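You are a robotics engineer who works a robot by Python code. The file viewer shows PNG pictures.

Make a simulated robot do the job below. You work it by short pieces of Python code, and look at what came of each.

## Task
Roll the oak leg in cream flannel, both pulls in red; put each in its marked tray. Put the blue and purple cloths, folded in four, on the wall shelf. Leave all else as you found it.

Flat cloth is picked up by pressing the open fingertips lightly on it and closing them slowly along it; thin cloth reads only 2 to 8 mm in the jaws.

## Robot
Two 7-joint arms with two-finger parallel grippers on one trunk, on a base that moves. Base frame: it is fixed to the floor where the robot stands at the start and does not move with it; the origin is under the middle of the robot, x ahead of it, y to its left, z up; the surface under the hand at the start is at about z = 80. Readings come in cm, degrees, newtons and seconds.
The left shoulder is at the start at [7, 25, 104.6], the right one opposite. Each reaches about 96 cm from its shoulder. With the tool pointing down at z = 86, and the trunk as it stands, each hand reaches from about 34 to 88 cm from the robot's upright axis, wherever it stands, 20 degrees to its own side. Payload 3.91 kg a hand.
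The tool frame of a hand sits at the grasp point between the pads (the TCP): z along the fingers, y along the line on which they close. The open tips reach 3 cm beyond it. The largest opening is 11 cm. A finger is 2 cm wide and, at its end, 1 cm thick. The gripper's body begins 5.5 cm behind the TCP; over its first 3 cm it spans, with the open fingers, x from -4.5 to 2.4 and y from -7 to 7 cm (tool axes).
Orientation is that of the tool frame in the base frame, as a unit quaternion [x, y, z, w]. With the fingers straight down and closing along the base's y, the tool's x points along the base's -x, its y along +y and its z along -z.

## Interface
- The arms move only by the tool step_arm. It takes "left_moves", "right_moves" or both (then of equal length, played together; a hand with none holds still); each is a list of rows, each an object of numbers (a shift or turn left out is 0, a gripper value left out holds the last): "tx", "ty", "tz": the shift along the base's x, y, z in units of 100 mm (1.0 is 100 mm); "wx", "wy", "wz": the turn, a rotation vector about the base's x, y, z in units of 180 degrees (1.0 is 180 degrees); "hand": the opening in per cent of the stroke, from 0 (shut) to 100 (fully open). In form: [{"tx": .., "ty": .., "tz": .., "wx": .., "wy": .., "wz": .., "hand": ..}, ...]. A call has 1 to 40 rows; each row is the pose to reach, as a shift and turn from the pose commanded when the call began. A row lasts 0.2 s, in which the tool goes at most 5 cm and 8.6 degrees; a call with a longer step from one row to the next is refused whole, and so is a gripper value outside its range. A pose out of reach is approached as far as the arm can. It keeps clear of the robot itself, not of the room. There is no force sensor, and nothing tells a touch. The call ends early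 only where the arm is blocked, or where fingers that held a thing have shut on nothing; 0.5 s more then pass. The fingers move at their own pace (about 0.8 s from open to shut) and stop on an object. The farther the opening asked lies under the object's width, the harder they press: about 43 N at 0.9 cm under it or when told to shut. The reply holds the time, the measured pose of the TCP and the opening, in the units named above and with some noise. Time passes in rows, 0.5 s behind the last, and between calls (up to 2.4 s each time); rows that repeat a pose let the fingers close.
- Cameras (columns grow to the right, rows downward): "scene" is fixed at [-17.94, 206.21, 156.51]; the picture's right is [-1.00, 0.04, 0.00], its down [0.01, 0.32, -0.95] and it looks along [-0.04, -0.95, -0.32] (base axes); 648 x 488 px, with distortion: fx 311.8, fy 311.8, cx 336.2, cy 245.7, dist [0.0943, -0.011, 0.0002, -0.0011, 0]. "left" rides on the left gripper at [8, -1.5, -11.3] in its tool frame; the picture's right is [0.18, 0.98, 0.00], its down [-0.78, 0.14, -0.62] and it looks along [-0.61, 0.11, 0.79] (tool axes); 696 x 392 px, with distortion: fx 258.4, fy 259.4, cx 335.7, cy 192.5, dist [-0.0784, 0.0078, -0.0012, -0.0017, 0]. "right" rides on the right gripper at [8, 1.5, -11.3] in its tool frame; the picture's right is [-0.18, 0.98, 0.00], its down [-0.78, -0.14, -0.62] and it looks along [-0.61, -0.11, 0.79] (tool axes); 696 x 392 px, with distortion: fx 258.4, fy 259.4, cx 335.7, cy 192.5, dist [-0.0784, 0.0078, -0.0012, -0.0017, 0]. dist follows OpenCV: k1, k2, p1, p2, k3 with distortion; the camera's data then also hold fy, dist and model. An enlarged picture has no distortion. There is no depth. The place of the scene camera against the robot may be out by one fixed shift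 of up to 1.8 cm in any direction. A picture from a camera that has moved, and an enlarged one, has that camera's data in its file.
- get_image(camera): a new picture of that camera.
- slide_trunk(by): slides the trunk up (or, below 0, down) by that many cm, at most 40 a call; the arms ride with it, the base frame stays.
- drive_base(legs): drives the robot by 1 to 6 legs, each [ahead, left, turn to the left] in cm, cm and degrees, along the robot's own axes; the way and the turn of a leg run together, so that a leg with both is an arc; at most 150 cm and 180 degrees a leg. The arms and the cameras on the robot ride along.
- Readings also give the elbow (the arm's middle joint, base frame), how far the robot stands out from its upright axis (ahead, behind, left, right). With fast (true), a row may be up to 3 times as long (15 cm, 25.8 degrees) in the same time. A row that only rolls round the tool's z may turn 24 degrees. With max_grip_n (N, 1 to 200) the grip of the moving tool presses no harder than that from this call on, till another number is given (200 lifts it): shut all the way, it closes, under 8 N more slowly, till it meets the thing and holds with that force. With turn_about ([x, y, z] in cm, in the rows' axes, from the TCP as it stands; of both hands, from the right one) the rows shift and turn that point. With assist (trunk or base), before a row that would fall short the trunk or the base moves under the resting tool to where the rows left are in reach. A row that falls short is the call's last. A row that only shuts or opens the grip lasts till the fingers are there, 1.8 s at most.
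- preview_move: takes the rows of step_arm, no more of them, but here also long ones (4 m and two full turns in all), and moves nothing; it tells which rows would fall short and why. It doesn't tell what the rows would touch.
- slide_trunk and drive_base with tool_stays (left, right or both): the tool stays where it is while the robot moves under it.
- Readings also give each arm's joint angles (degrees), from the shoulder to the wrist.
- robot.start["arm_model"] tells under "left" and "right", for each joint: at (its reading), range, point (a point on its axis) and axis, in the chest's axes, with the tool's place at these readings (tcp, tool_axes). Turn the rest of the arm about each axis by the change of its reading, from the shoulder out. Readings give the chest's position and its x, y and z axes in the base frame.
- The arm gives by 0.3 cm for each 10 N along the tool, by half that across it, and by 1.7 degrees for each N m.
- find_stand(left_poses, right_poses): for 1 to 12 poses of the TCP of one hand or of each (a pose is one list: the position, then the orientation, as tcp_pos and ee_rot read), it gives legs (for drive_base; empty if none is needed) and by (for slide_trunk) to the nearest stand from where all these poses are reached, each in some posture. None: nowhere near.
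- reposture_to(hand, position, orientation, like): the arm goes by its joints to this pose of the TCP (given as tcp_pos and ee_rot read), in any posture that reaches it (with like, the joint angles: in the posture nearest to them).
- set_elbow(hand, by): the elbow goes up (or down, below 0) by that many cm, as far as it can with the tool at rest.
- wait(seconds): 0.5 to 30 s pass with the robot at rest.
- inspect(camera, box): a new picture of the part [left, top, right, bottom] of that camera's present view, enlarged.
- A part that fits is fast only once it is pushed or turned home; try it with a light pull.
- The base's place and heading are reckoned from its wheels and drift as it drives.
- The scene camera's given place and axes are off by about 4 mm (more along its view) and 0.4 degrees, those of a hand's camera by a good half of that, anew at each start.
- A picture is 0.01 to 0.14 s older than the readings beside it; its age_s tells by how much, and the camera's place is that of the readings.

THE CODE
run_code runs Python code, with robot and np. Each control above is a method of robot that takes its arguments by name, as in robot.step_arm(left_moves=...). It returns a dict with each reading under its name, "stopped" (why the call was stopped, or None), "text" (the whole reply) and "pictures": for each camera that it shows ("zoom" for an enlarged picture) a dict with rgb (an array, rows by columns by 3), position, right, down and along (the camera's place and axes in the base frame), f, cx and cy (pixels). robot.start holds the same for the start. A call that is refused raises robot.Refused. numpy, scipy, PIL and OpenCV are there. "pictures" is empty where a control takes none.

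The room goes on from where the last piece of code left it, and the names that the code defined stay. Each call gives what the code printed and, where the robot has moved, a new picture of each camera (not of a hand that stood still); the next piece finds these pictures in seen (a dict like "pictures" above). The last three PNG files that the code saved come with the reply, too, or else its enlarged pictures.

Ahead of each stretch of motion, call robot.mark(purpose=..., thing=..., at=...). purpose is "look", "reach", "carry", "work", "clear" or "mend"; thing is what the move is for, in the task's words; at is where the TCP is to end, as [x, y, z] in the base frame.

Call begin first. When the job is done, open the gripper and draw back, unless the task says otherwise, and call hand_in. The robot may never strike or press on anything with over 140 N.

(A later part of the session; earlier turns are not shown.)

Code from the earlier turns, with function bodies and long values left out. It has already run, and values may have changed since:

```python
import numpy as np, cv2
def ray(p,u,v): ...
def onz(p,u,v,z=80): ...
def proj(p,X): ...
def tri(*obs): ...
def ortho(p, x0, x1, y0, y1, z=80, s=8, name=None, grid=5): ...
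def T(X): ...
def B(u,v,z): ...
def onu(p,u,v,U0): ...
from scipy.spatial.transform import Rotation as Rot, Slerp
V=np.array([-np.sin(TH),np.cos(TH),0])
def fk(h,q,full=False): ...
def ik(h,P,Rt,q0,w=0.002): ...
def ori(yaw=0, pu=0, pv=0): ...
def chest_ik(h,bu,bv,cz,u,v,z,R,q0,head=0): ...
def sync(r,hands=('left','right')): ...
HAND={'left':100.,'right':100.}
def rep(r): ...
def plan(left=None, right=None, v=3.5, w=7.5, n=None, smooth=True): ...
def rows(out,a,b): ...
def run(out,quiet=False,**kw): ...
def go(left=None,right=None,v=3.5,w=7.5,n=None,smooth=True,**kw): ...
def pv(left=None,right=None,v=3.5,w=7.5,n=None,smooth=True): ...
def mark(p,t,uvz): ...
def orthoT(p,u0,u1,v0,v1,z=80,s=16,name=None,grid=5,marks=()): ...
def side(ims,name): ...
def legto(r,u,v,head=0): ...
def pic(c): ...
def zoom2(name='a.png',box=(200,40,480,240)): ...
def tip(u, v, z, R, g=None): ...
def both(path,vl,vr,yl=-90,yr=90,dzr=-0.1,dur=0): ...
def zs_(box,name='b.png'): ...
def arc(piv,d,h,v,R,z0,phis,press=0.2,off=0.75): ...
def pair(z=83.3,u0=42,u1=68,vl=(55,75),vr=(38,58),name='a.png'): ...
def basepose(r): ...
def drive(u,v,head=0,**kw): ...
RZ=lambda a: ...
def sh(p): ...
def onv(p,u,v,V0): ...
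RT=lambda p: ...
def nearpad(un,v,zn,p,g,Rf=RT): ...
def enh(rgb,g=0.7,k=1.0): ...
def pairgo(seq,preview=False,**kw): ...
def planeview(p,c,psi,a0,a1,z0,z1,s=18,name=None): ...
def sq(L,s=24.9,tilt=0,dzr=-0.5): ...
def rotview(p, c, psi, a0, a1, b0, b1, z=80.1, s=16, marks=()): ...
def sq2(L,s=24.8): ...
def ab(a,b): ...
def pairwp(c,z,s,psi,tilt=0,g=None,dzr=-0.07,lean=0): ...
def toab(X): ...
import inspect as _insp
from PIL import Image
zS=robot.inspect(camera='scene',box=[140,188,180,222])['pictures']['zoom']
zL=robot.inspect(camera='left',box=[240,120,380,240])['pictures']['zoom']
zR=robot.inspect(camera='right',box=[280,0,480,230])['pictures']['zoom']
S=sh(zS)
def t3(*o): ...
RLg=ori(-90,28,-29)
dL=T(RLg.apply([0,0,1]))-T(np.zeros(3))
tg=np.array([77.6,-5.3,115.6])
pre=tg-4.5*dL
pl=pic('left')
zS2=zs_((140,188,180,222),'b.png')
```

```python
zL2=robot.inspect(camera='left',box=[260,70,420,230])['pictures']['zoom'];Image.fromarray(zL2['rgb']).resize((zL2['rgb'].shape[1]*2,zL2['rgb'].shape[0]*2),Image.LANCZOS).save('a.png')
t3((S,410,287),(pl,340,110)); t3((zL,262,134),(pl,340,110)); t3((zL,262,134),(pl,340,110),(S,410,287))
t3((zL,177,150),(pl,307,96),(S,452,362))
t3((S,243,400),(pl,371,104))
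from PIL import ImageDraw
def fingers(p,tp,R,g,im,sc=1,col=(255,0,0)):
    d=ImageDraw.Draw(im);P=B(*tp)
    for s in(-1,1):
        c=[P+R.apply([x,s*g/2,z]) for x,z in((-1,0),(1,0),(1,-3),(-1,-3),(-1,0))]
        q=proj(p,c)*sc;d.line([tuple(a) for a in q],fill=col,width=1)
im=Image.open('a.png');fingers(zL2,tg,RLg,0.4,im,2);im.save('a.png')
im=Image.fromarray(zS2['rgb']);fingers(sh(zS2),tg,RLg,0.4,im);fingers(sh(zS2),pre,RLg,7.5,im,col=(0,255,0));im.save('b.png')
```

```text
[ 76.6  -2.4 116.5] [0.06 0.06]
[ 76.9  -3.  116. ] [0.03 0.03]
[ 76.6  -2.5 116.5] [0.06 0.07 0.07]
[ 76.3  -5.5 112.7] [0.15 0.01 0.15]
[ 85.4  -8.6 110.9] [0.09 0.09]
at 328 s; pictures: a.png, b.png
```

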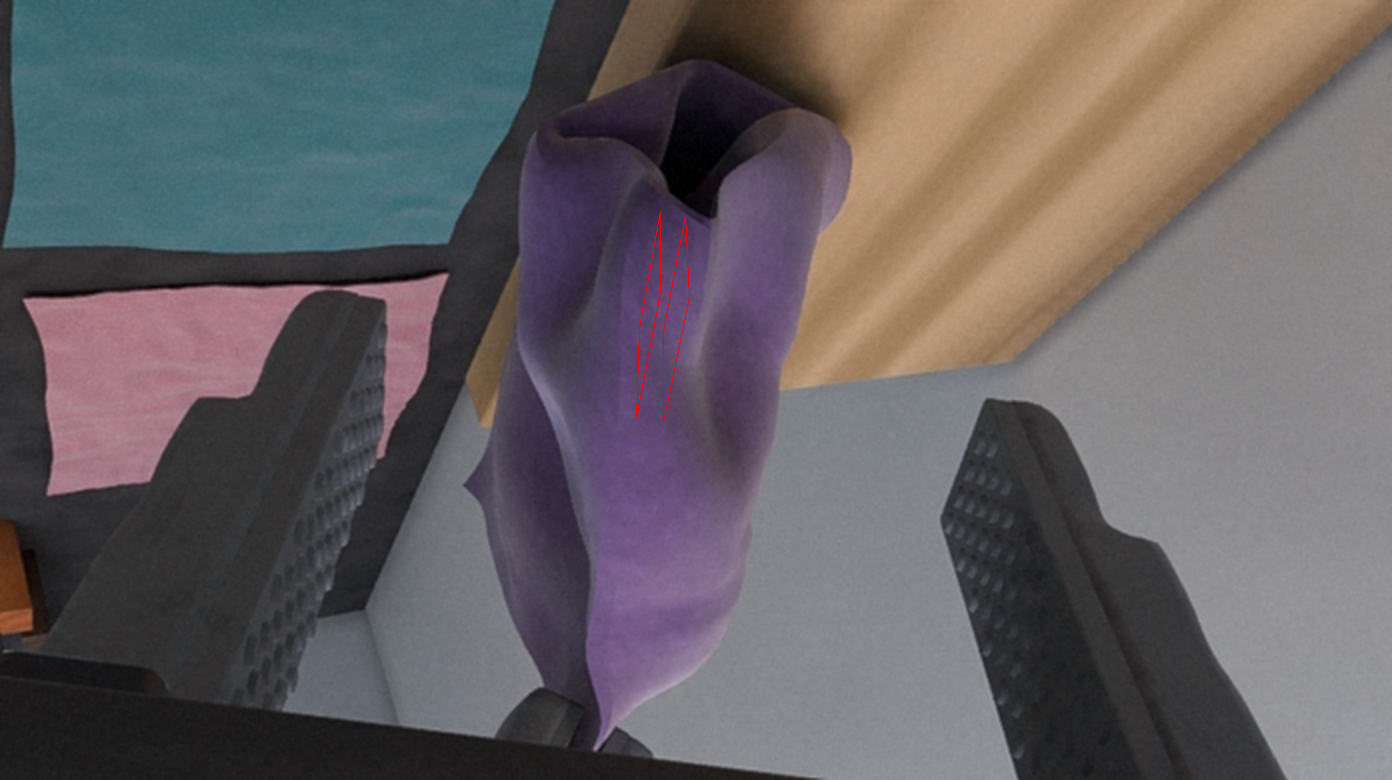

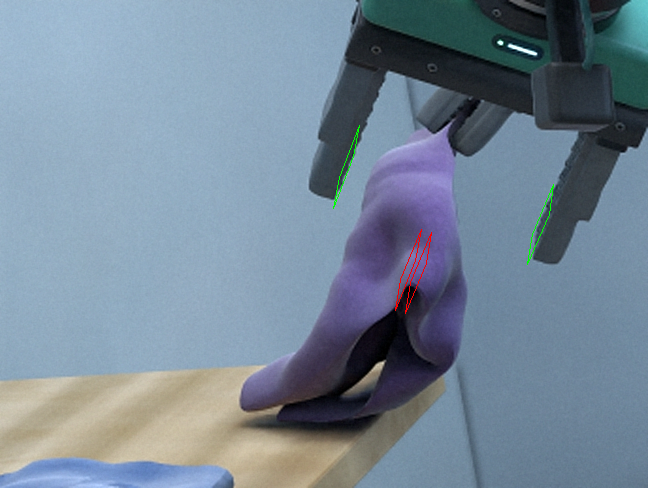

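```python
tg=np.array([77.75,-5.35,115.25])
r=go(left=[tip(*tg,RLg,7.0),tip(*tg,RLg,0)],n=[3,1],smooth=False,max_grip_n=22)
pl=pic('left');pr=pic('right')
side([Image.fromarray(pl['rgb']),Image.fromarray(pr['rgb'])],'a.png')
zS2=zs_((140,188,180,222),'b.png')
```

```text
t=332.6 stopped=None
 left uvz=[ 76.4   -3.97 117.64] err=[0.05 0.1  0.07] rot_err=[-0.1 -0.3  0. ] w=0.34 q=[ 92  20 -81  74  80 -61 -27]
 right uvz=[ 74.87 -12.7  123.04] err=[-0.01  0.01  0.02] rot_err=[-0.1  0.1  0.1] w=0.46 q=[109  26 -99  87  67 -66 -23]
at 333 s; pictures: scene, left, a.png, b.png
```

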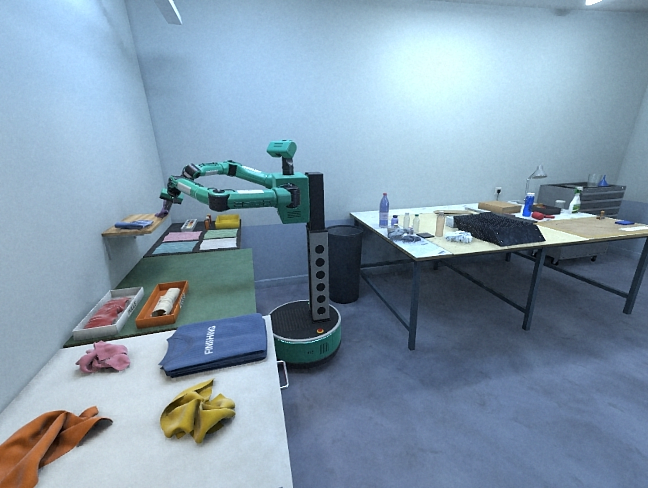

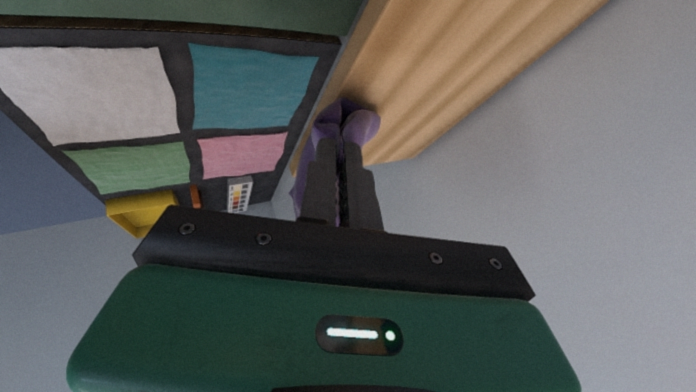

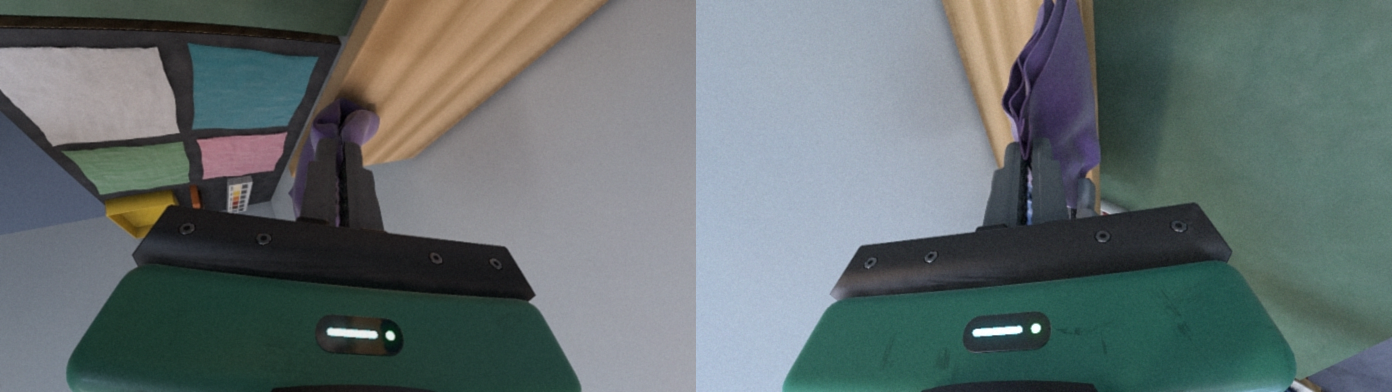

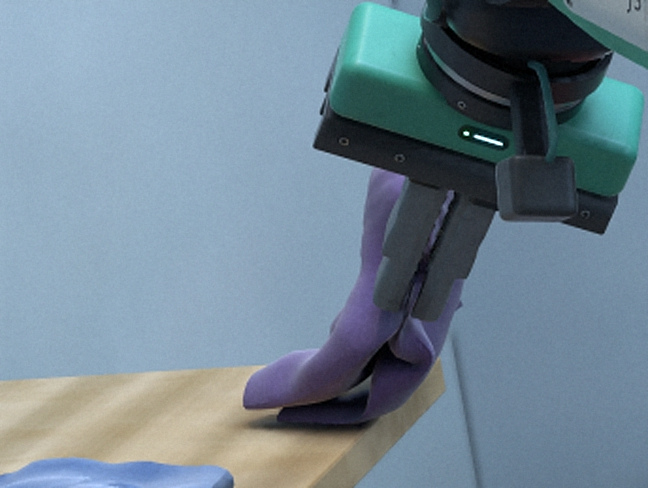

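```python
def pw2(u,v,z,tilt,g=None,s=9.05,lL=3,lR=17,dzl=0,dul=0):
    RLn=Rot.from_rotvec(-V*np.radians(tilt))*ori(-90,0,-lL);RRn=Rot.from_rotvec(-V*np.radians(tilt))*ori(90,0,lR)
    return tip(u+dul,v+s/2,z+dzl,RLn,g),tip(u,v-s/2,z-0.07,RRn,g)
def pg2(seq,preview=False,**kw):
    W=[pw2(*a) for a in seq];f=pv if preview else go
    return f(left=[w[0] for w in W],right=[w[1] for w in W],**kw)
seq=[(82,-7.6,124,50),(93,-7.4,124.2,74)]
pg2(seq+[(98.7,-7.4,121.7,80),(96,-7.4,119.4,80),(88.9,-7.4,118,78),(85,-7.4,111.6,73)],preview=True)
mark('mend','purple cloth',(90,-7.4,125))
r=pg2(seq,v=2.2,w=5)
pl=pic('left');pr=pic('right')
side([Image.fromarray(pl['rgb']),Image.fromarray(pr['rgb'])],'a.png')
zS2=zs_((105,180,175,235),'b.png')
```

```text
rows 19
every row is in reach
t=336.1 stopped=None
 left uvz=[ 90.02  -2.75 125.17] err=[-0.1  -0.03  0.14] rot_err=[ 0.3 -0.5 -0.2] w=0.38 q=[ 99   8 -98  57  32 -47 -14]
 right uvz=[ 90.11 -12.86 125.07] err=[-0.14 -0.06  0.15] rot_err=[ 0.  -0.   0.1] w=0.46 q=[ 97  21 -94  64  42 -30 -28]
at 338 s; pictures: scene, right, left, a.png, b.png
```

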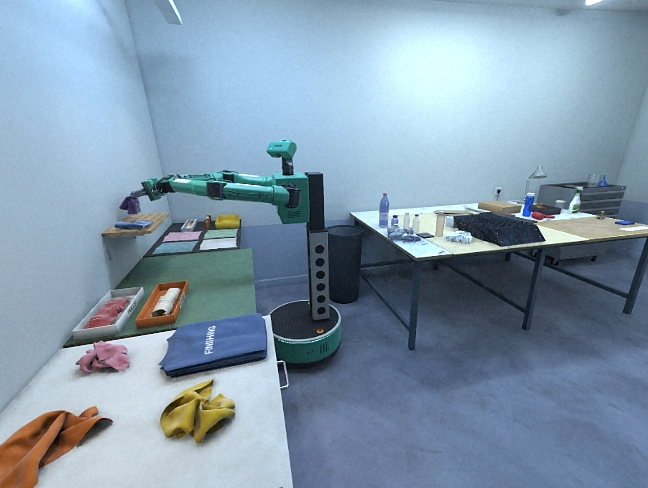

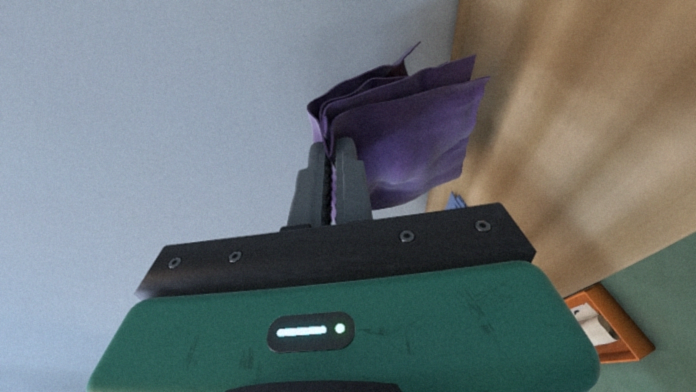

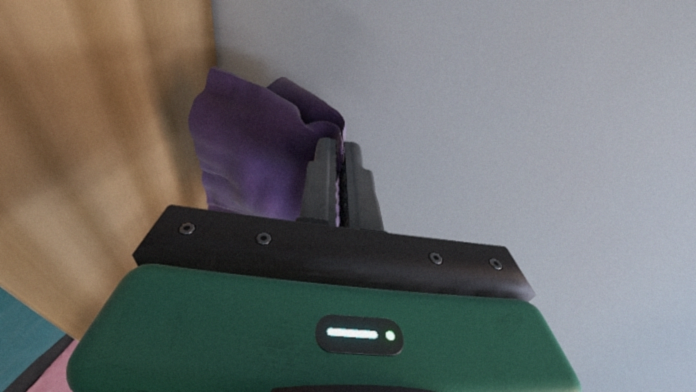

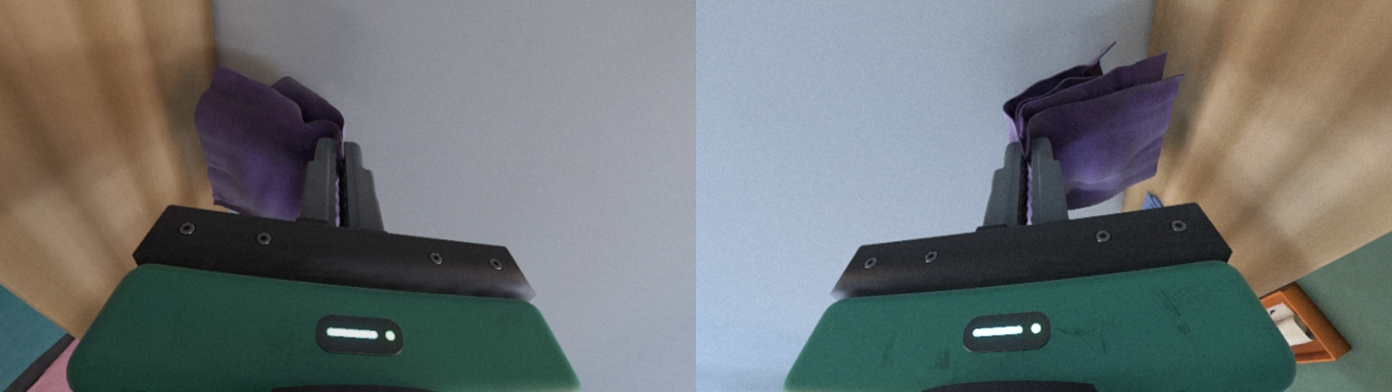

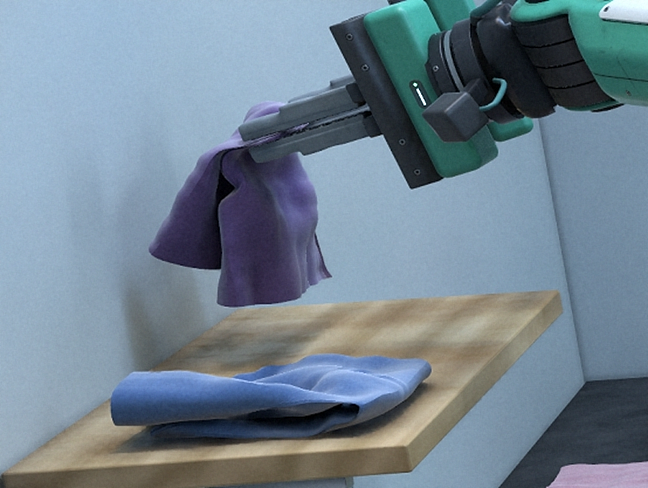

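```python
S=sh(zS2)
pl=pic('left');pr=pic('right');zS2=zs_((105,180,175,235),'b.png');S=sh(zS2)
side([Image.fromarray(pl['rgb'][20:240,150:400]).resize((750,660),Image.LANCZOS),Image.fromarray(pr['rgb'][20:240,270:520]).resize((750,660),Image.LANCZOS)],'a.png')
t3((S,220,302),(pl,214,68)); t3((S,150,250),(pl,286,77)); t3((S,330,277),(pr,489,76)); t3((pl,212,203),(pr,489,76))
```

```text
[ 95.6  -0.4 114.3] [0.17 0.17]
[ 99.3  -1.1 117.9] [0.01 0.01]
[ 93.  -13.7 113.2] [0.15 0.15]
[ 94.  -13.1 112.8] [0.33 0.33]
at 338 s; pictures: b.png, a.png
```

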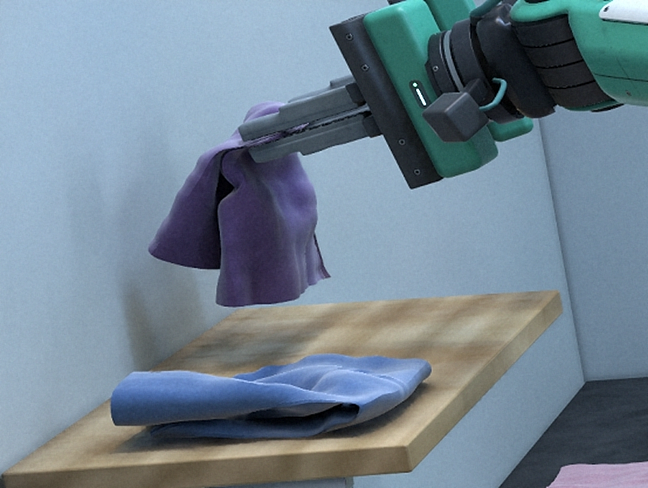

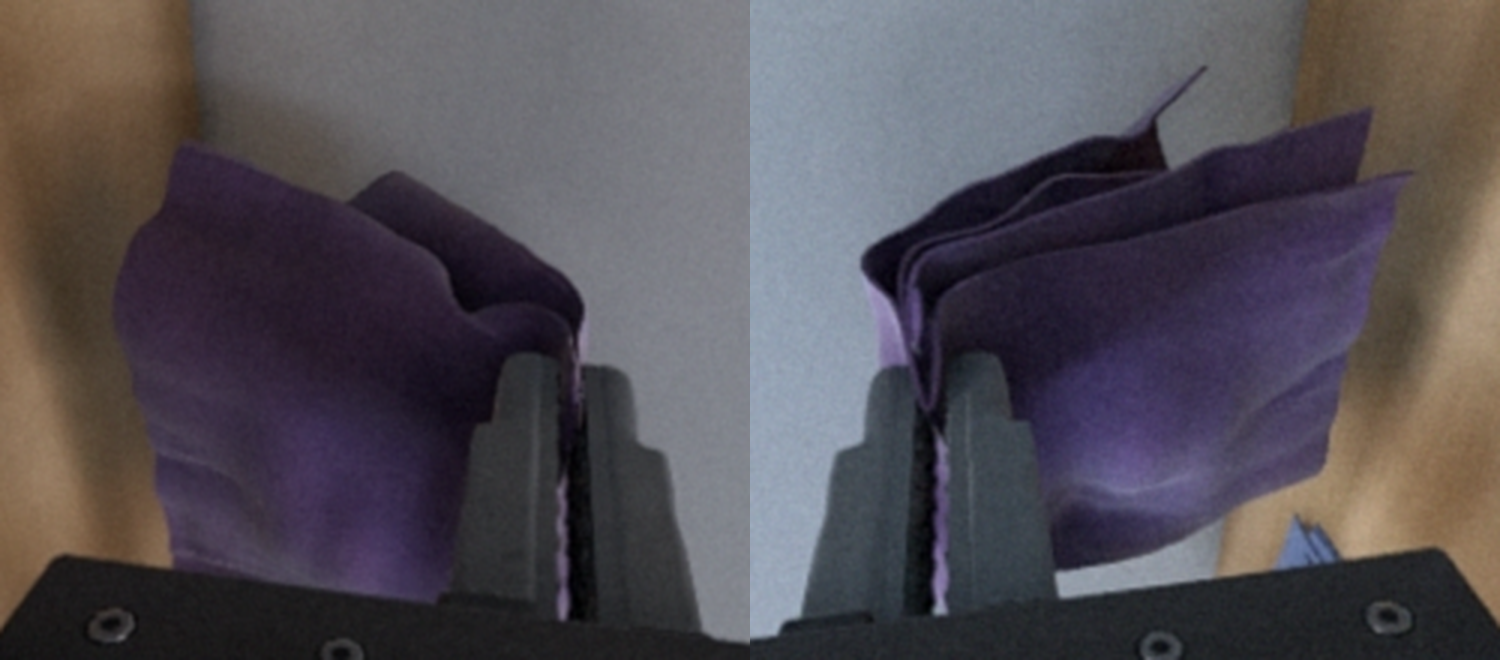

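```python
vc=-7.6
seq=[(96.6,vc,122.2,80),(96.8,vc,120.4,80),(95,vc,119.4,80),(91.7,vc,118.5,79),(89.0,vc,117.8,78),(87.0,vc,115.5,76),(85.7,vc,113.3,74),(85.3,vc,111.7,73)]
mark('mend','purple cloth',(82.5,vc,112.6))
r=pg2(seq,v=[1.8,1.2,1.2,1.5,1.5,1.4,1.2,0.8],w=5)
pl=pic('left');pr=pic('right')
side([Image.fromarray(pl['rgb'][0:240,150:450]).resize((750,600),Image.LANCZOS),Image.fromarray(pr['rgb'][0:240,220:520]).resize((750,600),Image.LANCZOS)],'a.png')
zS2=zs_((105,195,175,245),'b.png')
```

```text
t=342.5 stopped=None
 left uvz=[ 82.41  -2.9  112.64] err=[-0.03  0.02  0.06] rot_err=[ 0.2 -0.3 -0.1] w=0.38 q=[  91   15 -100   77   16  -57    2]
 right uvz=[ 82.51 -12.98 112.52] err=[-0.04  0.02  0.05] rot_err=[ 0.3 -0.  -0.3] w=0.46 q=[ 82  29 -86  83  17 -39 -13]
at 342 s; pictures: scene, right, left, a.png, b.png
```

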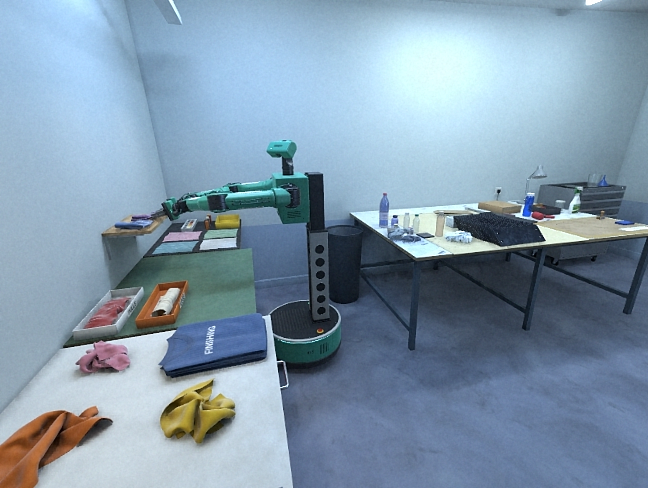

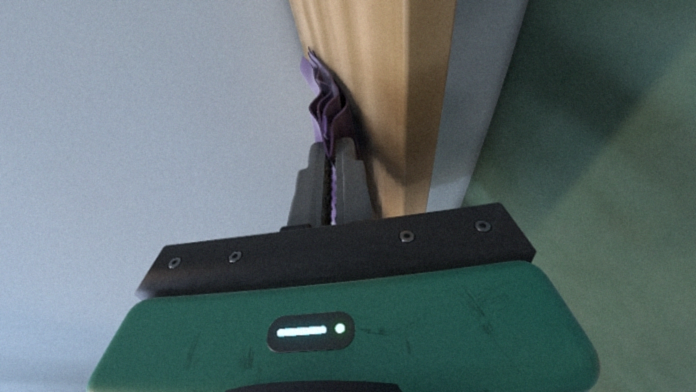

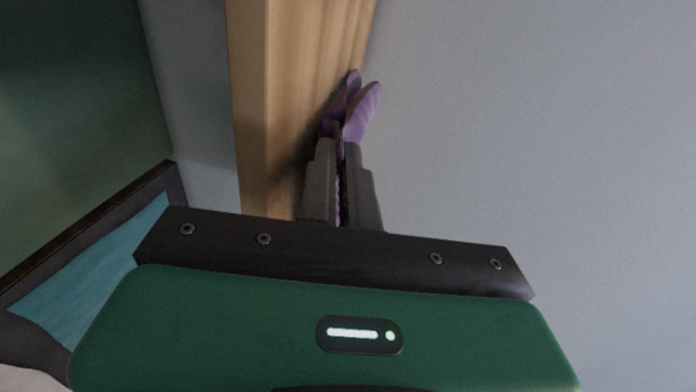

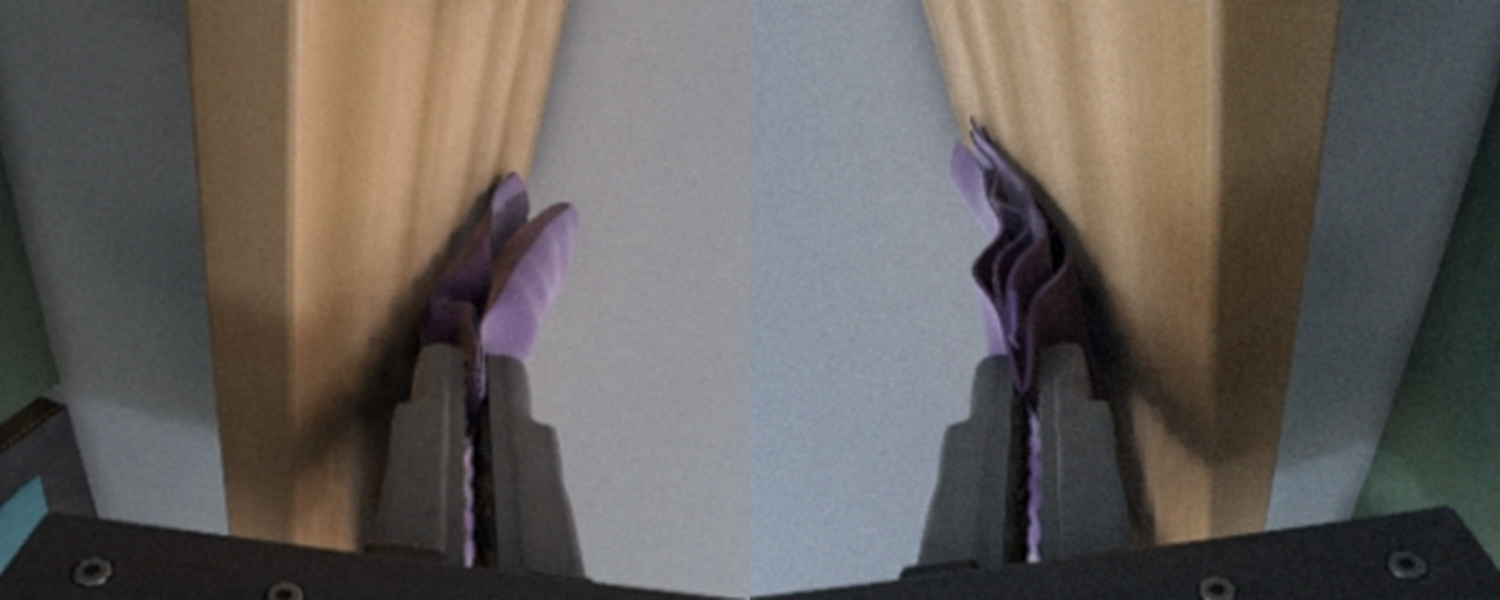

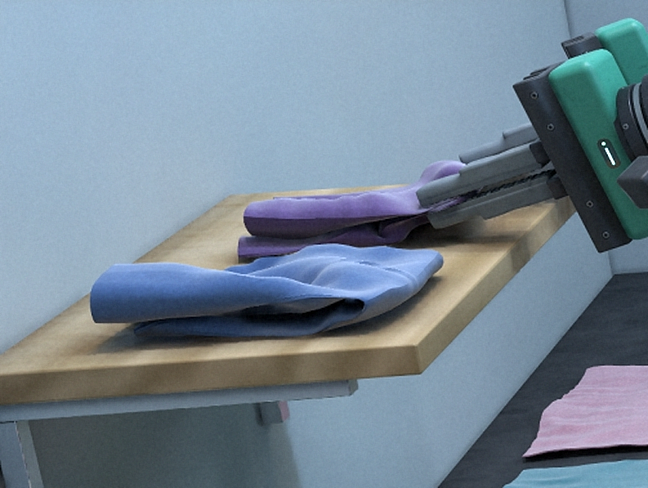

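```python
for h in HAND: HAND[h]=0.4/11*100
mark('clear','purple cloth',(76,vc,115))
seq=[(85.55,vc,112.55,73,1.6),(86.05,vc,114.2,73,5.6),(85.2,vc,114.1,73,5.7),(78.6,vc,113.9,73,5.7)]
r=pg2(seq,n=[2,4,1,4],smooth=False)
pl=pic('left');pr=pic('right')
side([Image.fromarray(pl['rgb'][0:240,200:500]).resize((750,600),Image.LANCZOS),Image.fromarray(pr['rgb'][0:240,170:470]).resize((750,600),Image.LANCZOS)],'a.png')
zS2=zs_((105,195,175,245),'b.png')
```

```text
t=345.8 stopped=None
 left uvz=[ 75.73  -2.79 114.9 ] err=[-0.    0.13  0.12] rot_err=[-0.1 -0.2  0.1] w=5.55 q=[  94   20 -100   92   17  -67    4]
 right uvz=[ 75.77 -13.   114.78] err=[-0.09  0.    0.11] rot_err=[-0.1  0.1 -0.4] w=5.62 q=[ 82  35 -86  98  16 -48 -11]
at 346 s; pictures: scene, right, left, a.png, b.png
```

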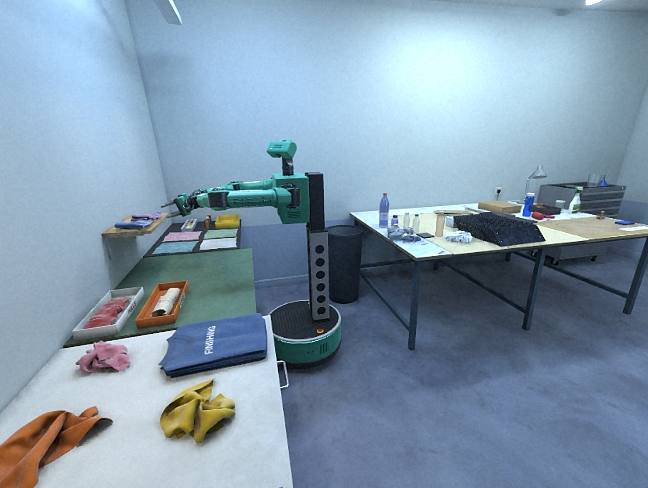

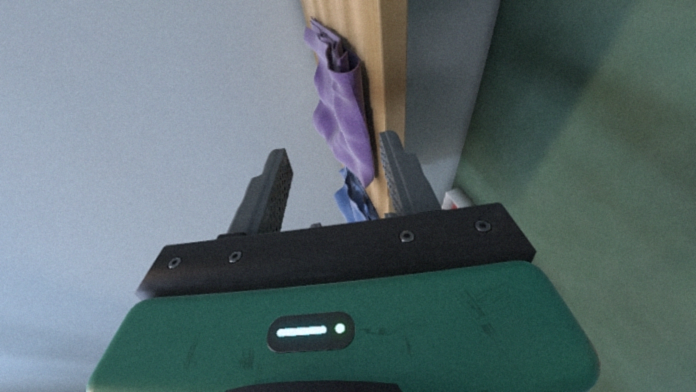

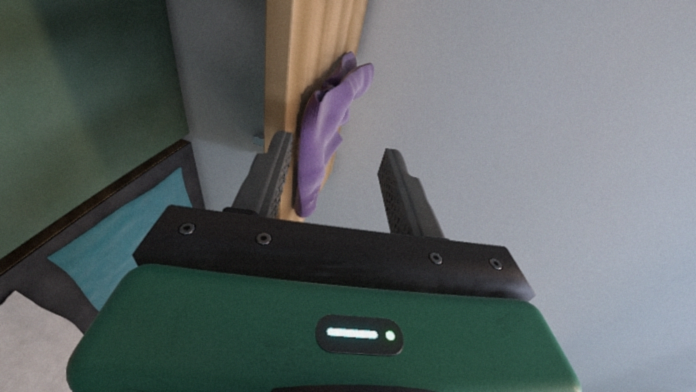

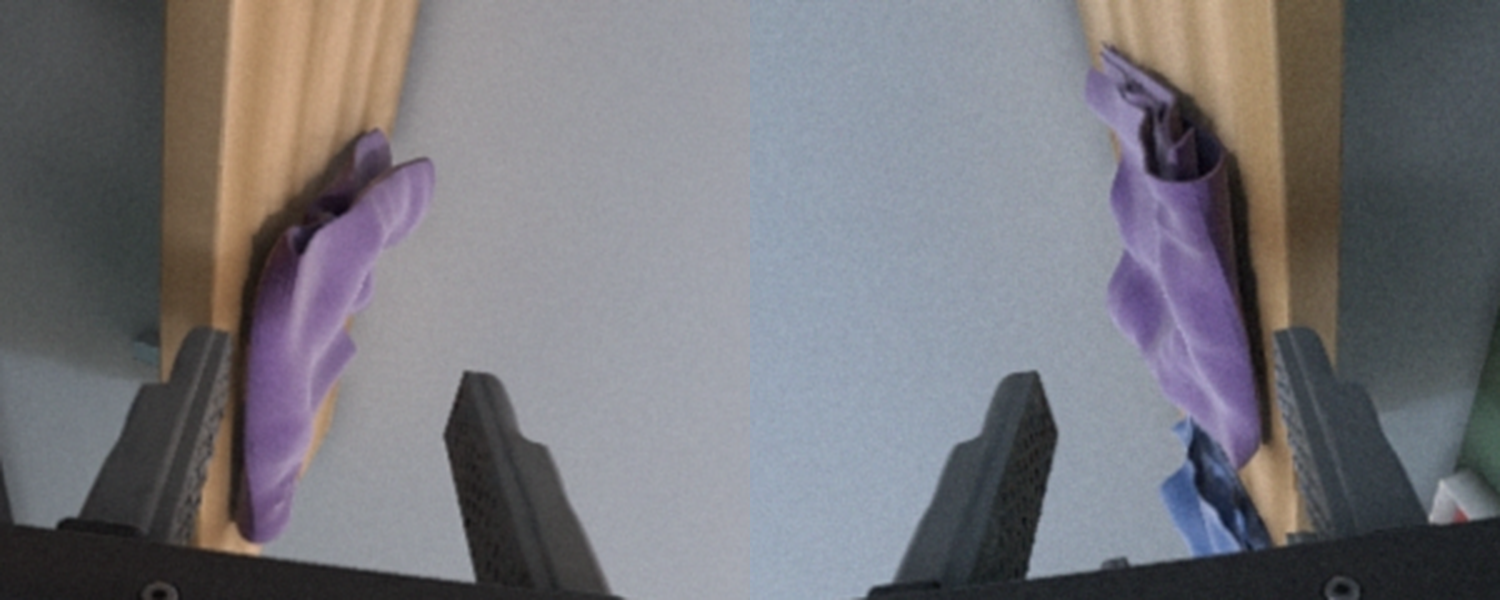

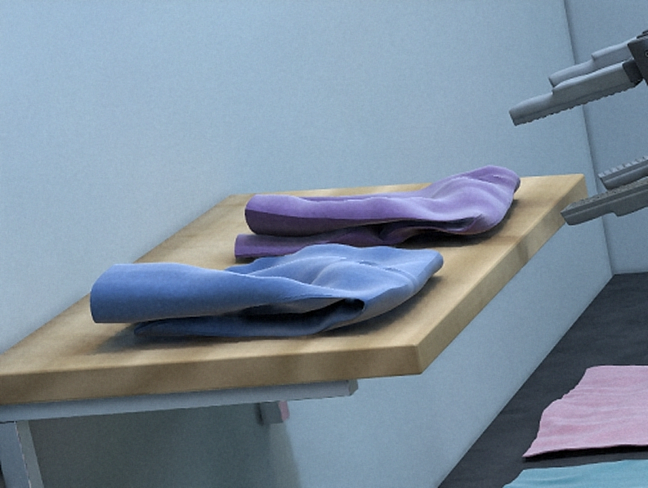

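```python
RLb=Rot.from_rotvec(-V*np.radians(58))*ori(-90,0,0);RRb=Rot.from_rotvec(-V*np.radians(58))*ori(90,0,4)
Lw=[tip(75,0,117,Rot.from_rotvec(-V*np.radians(70))*ori(-90,0,-2),7),tip(68,16,127,RLb,9)]
Rw=[tip(75,-13.5,117,Rot.from_rotvec(-V*np.radians(70))*ori(90,0,14),7),tip(68,-20,127,RRb,9)]
pv(left=Lw,right=Rw)
mark('clear','purple cloth',(65.5,16,128.6))
r=go(left=Lw,right=Rw,v=3)
pl=pic('left');pr=pic('right')
Image.fromarray(pl['rgb']).resize((1392,784),Image.LANCZOS).save('a.png')
Image.fromarray(pr['rgb']).resize((1392,784),Image.LANCZOS).save('b.png')
```

```text
rows 8
every row is in reach
t=348.3 stopped=None
 left uvz=[ 65.47  16.14 128.67] err=[0.01 0.14 0.08] rot_err=[ 0.1 -0.2  0.1] w=8.97 q=[110  48 -92 113  53 -74 -18]
 right uvz=[ 65.44 -20.19 128.7 ] err=[-0.03  0.02  0.11] rot_err=[-0.4  0.4 -0.4] w=9.04 q=[102  43 -81 112  51 -78 -20]
at 348 s; pictures: scene, right, left, a.png, b.png
```

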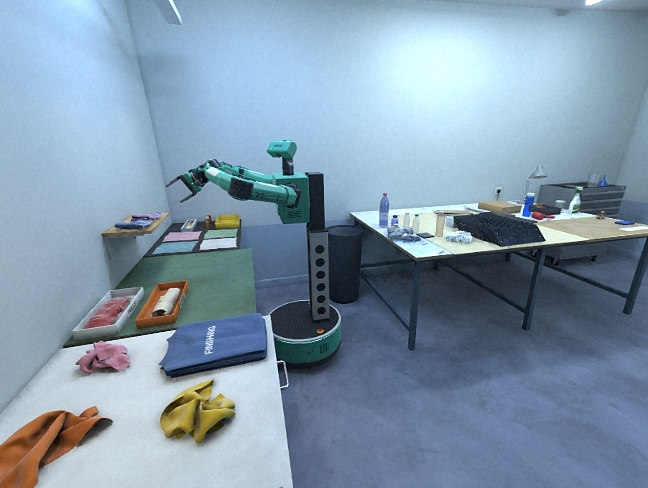

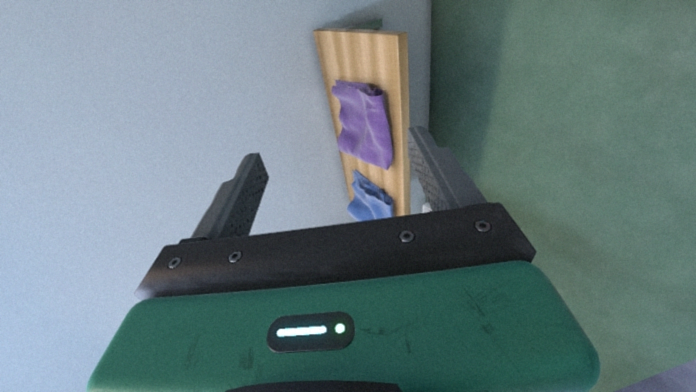

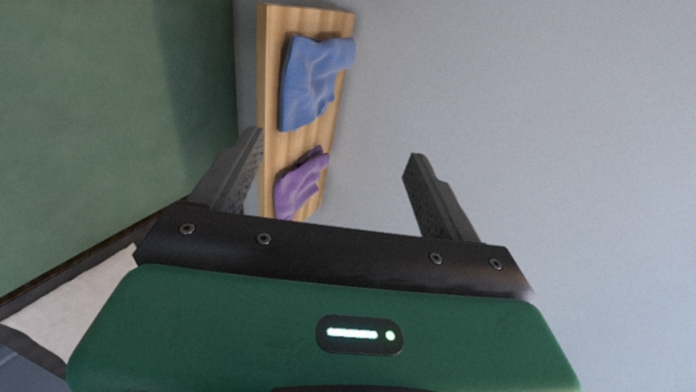

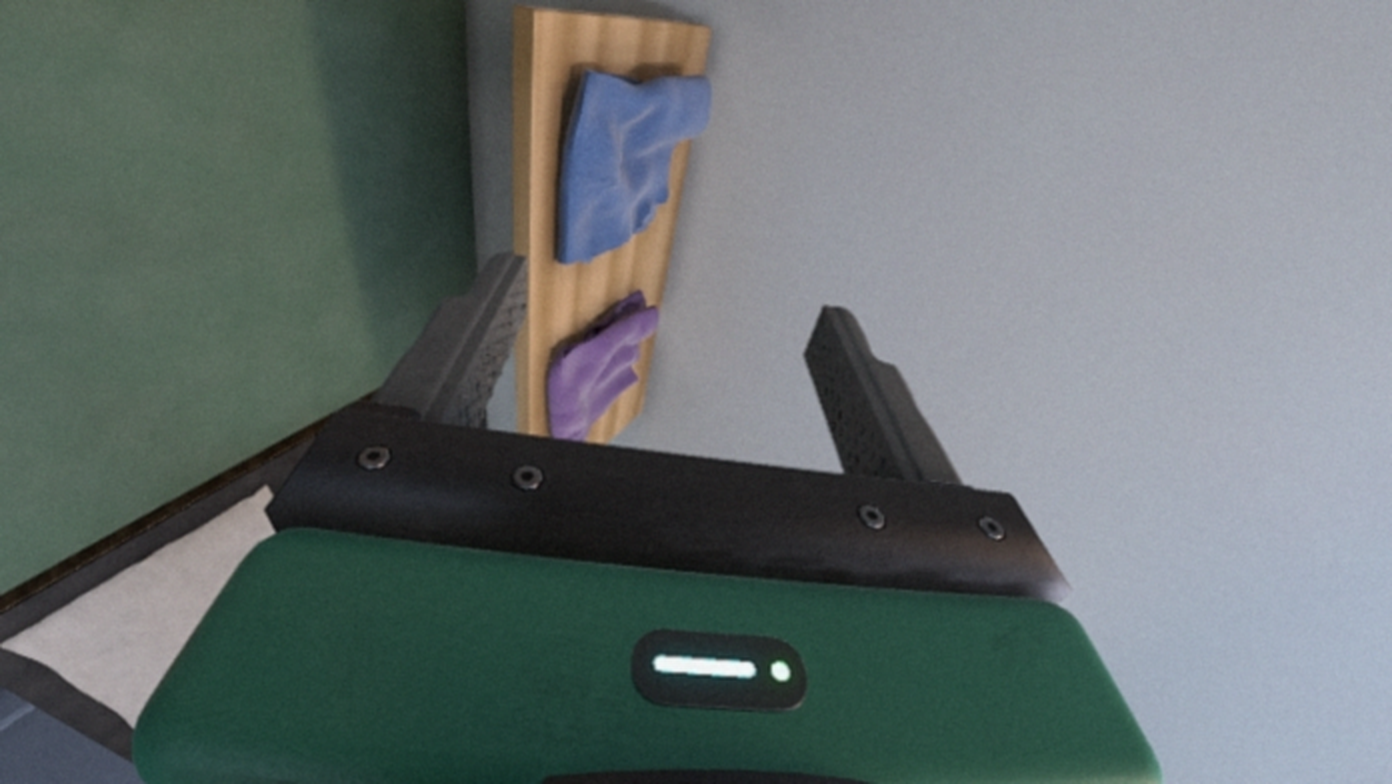

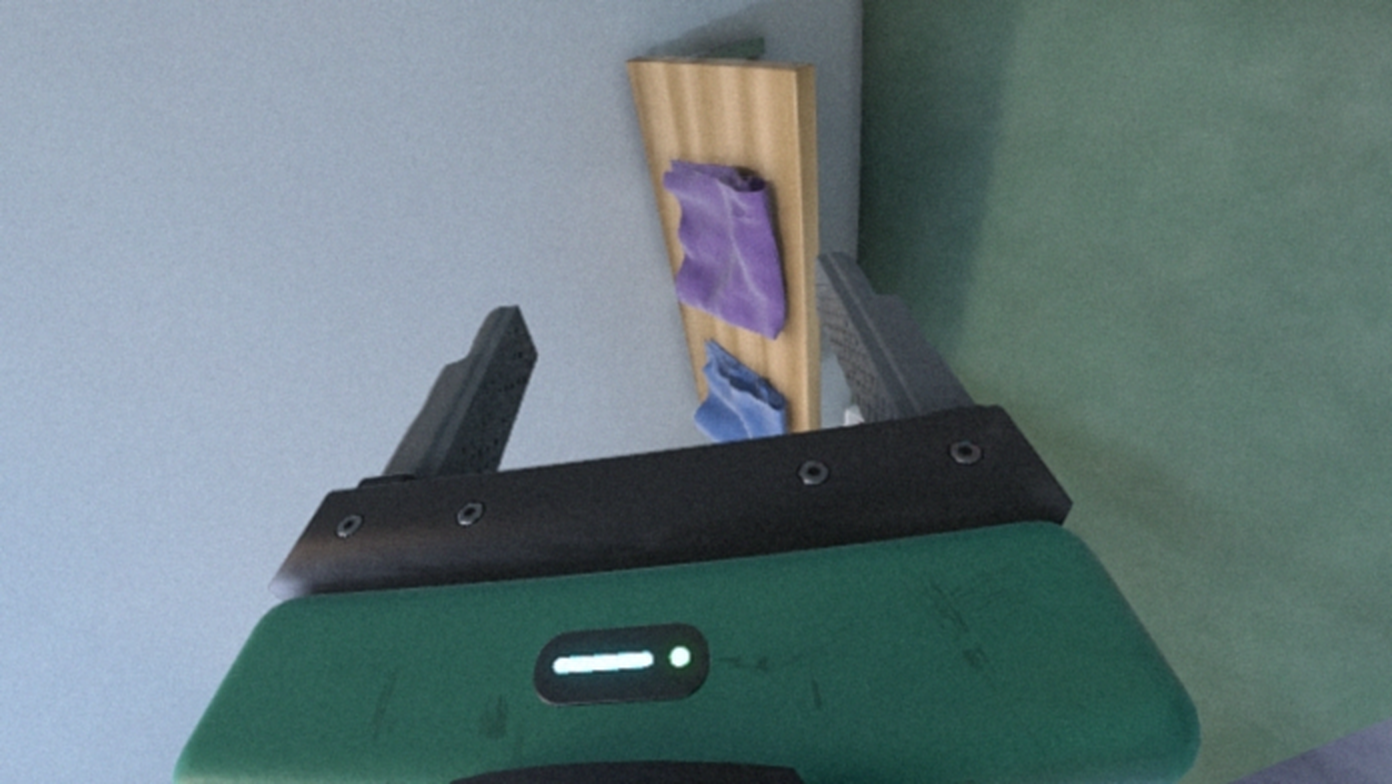

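```python
zR=robot.inspect(camera='right',box=[290,50,440,230])['pictures']['zoom'];zL=robot.inspect(camera='left',box=[240,0,390,230])['pictures']['zoom']
side([Image.fromarray(zL['rgb']).resize((zL['rgb'].shape[1]*2,zL['rgb'].shape[0]*2),Image.LANCZOS),Image.fromarray(zR['rgb']).resize((zR['rgb'].shape[1]*2,zR['rgb'].shape[0]*2),Image.LANCZOS)],'a.png')
zT=robot.inspect(camera='scene',box=[65,270,200,350])['pictures']['zoom']
Image.fromarray(zT['rgb']).resize((zT['rgb'].shape[1]*2,zT['rgb'].shape[0]*2),Image.LANCZOS).save('b.png')
s0=robot.start['pictures']['scene']['rgb'];s1=pic('scene')['rgb']
side([Image.fromarray(s[150:488,0:360]).resize((720,676),Image.LANCZOS) for s in (s0,s1)],'c.png')
for nm,p,pts,z in (('purple',pr,[(336,81),(380,92),(391,167),(339,150)],111.5),('blue',pl,[(293,36),(354,40),(281,130),(320,113)],111.5)):
    print(nm,[np.round(T(onz(p,x,y,z))[:2],1) for x,y in pts])
```

```text
purple [array([ 93.5, -14.9]), array([ 82.3, -15.5]), array([80.9, -3.8]), array([97.2,  0.3])]
blue [array([82.3, 19.6]), array([98.1, 19. ]), array([81.3,  7.8]), array([91.,  8.])]
at 348 s; pictures: b.png, c.png
```

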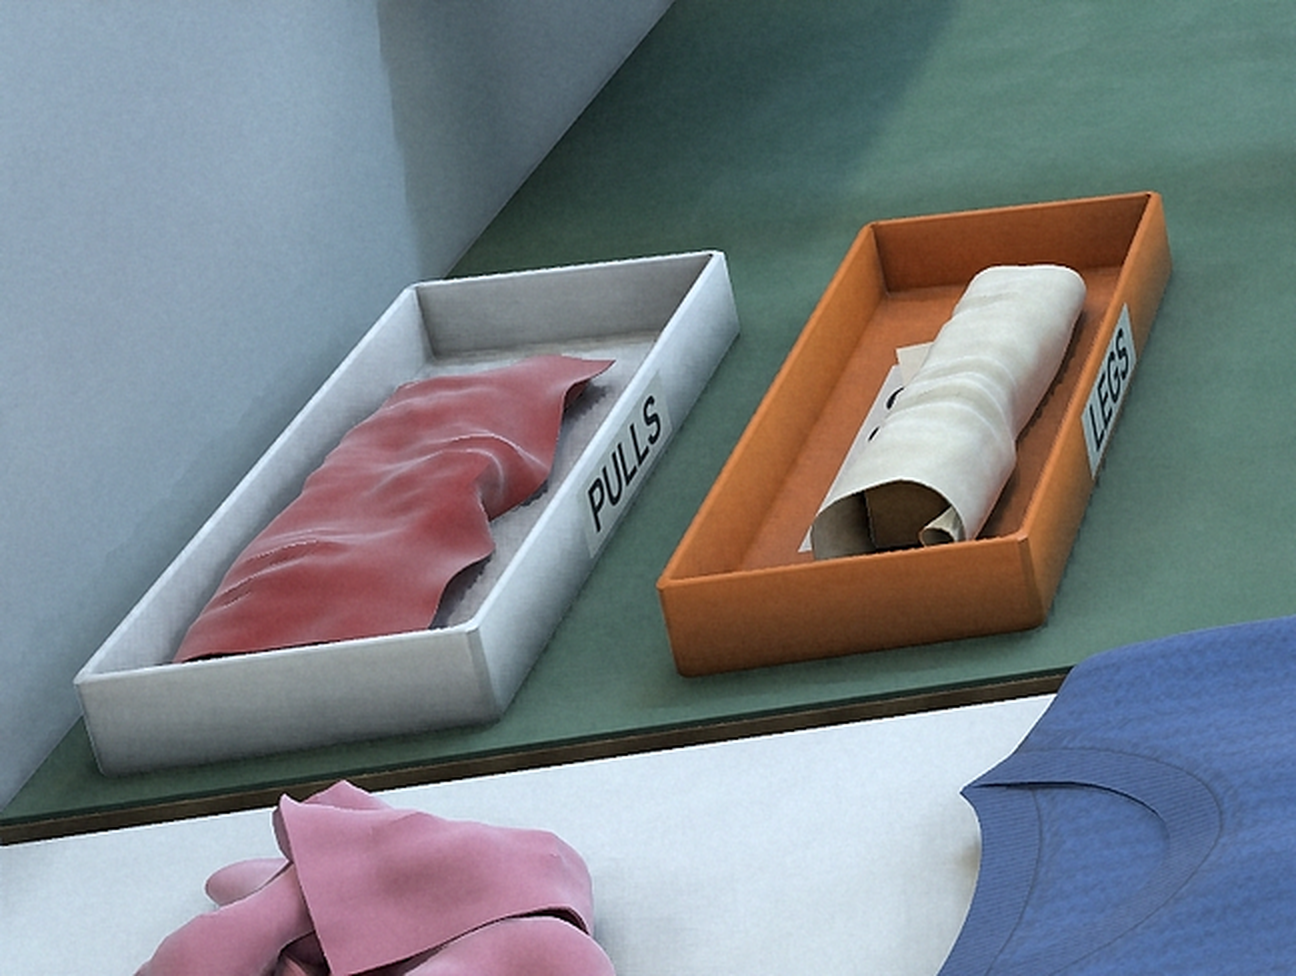

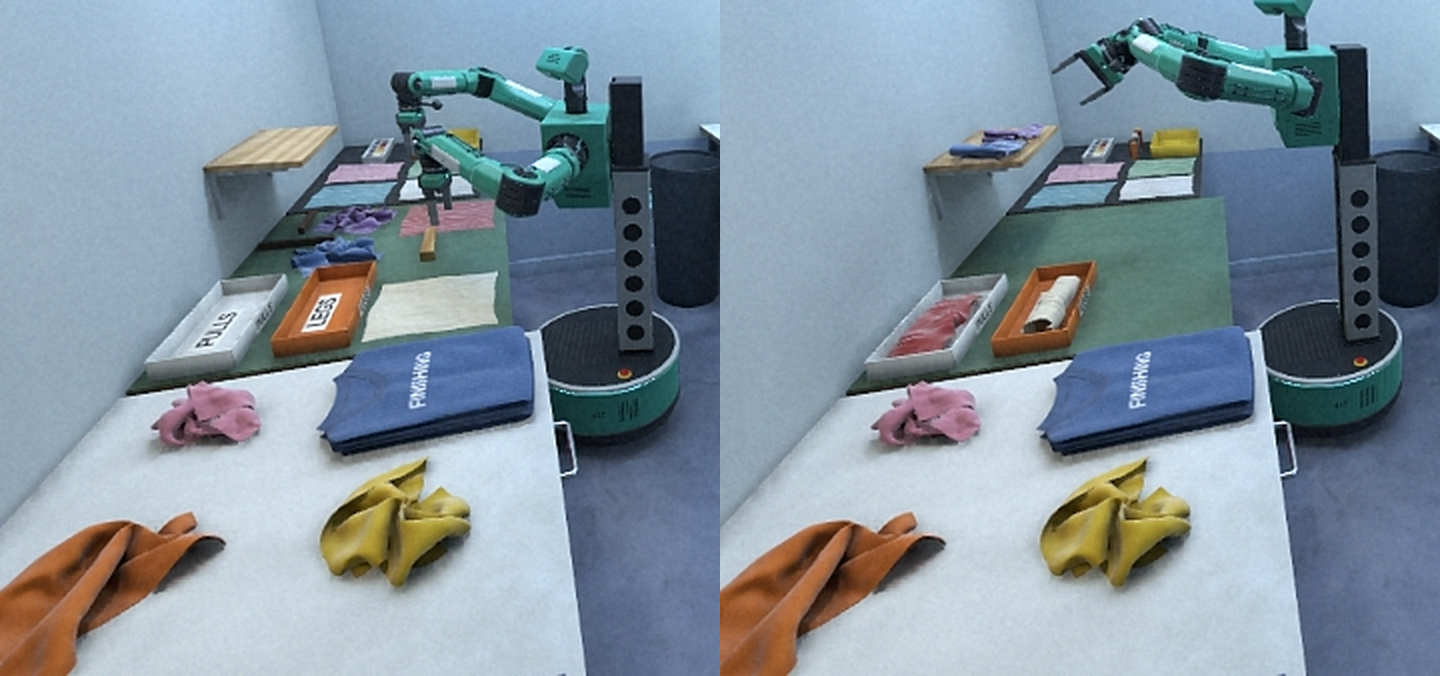

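View /tmp/a.png

```text
The path /tmp/a.png does not exist. Please provide a valid path.
```

```python
side([Image.fromarray(np.rot90(zL['rgb'],1).copy()),Image.fromarray(np.rot90(zR['rgb'],-1).copy())],'a.png')
im=Image.open('a.png');print(im.size);im.resize((int(im.width*1500/im.width),int(im.height*1500/im.width)),Image.LANCZOS).save('a.png')
zT2=robot.inspect(camera='scene',box=[72,285,147,342])['pictures']['zoom']
Image.fromarray(zT2['rgb']).resize((zT2['rgb'].shape[1]*2,zT2['rgb'].shape[0]*2),Image.LANCZOS).save('b.png')
```

```text
(780, 696)
at 348 s; pictures: a.png, b.png
```

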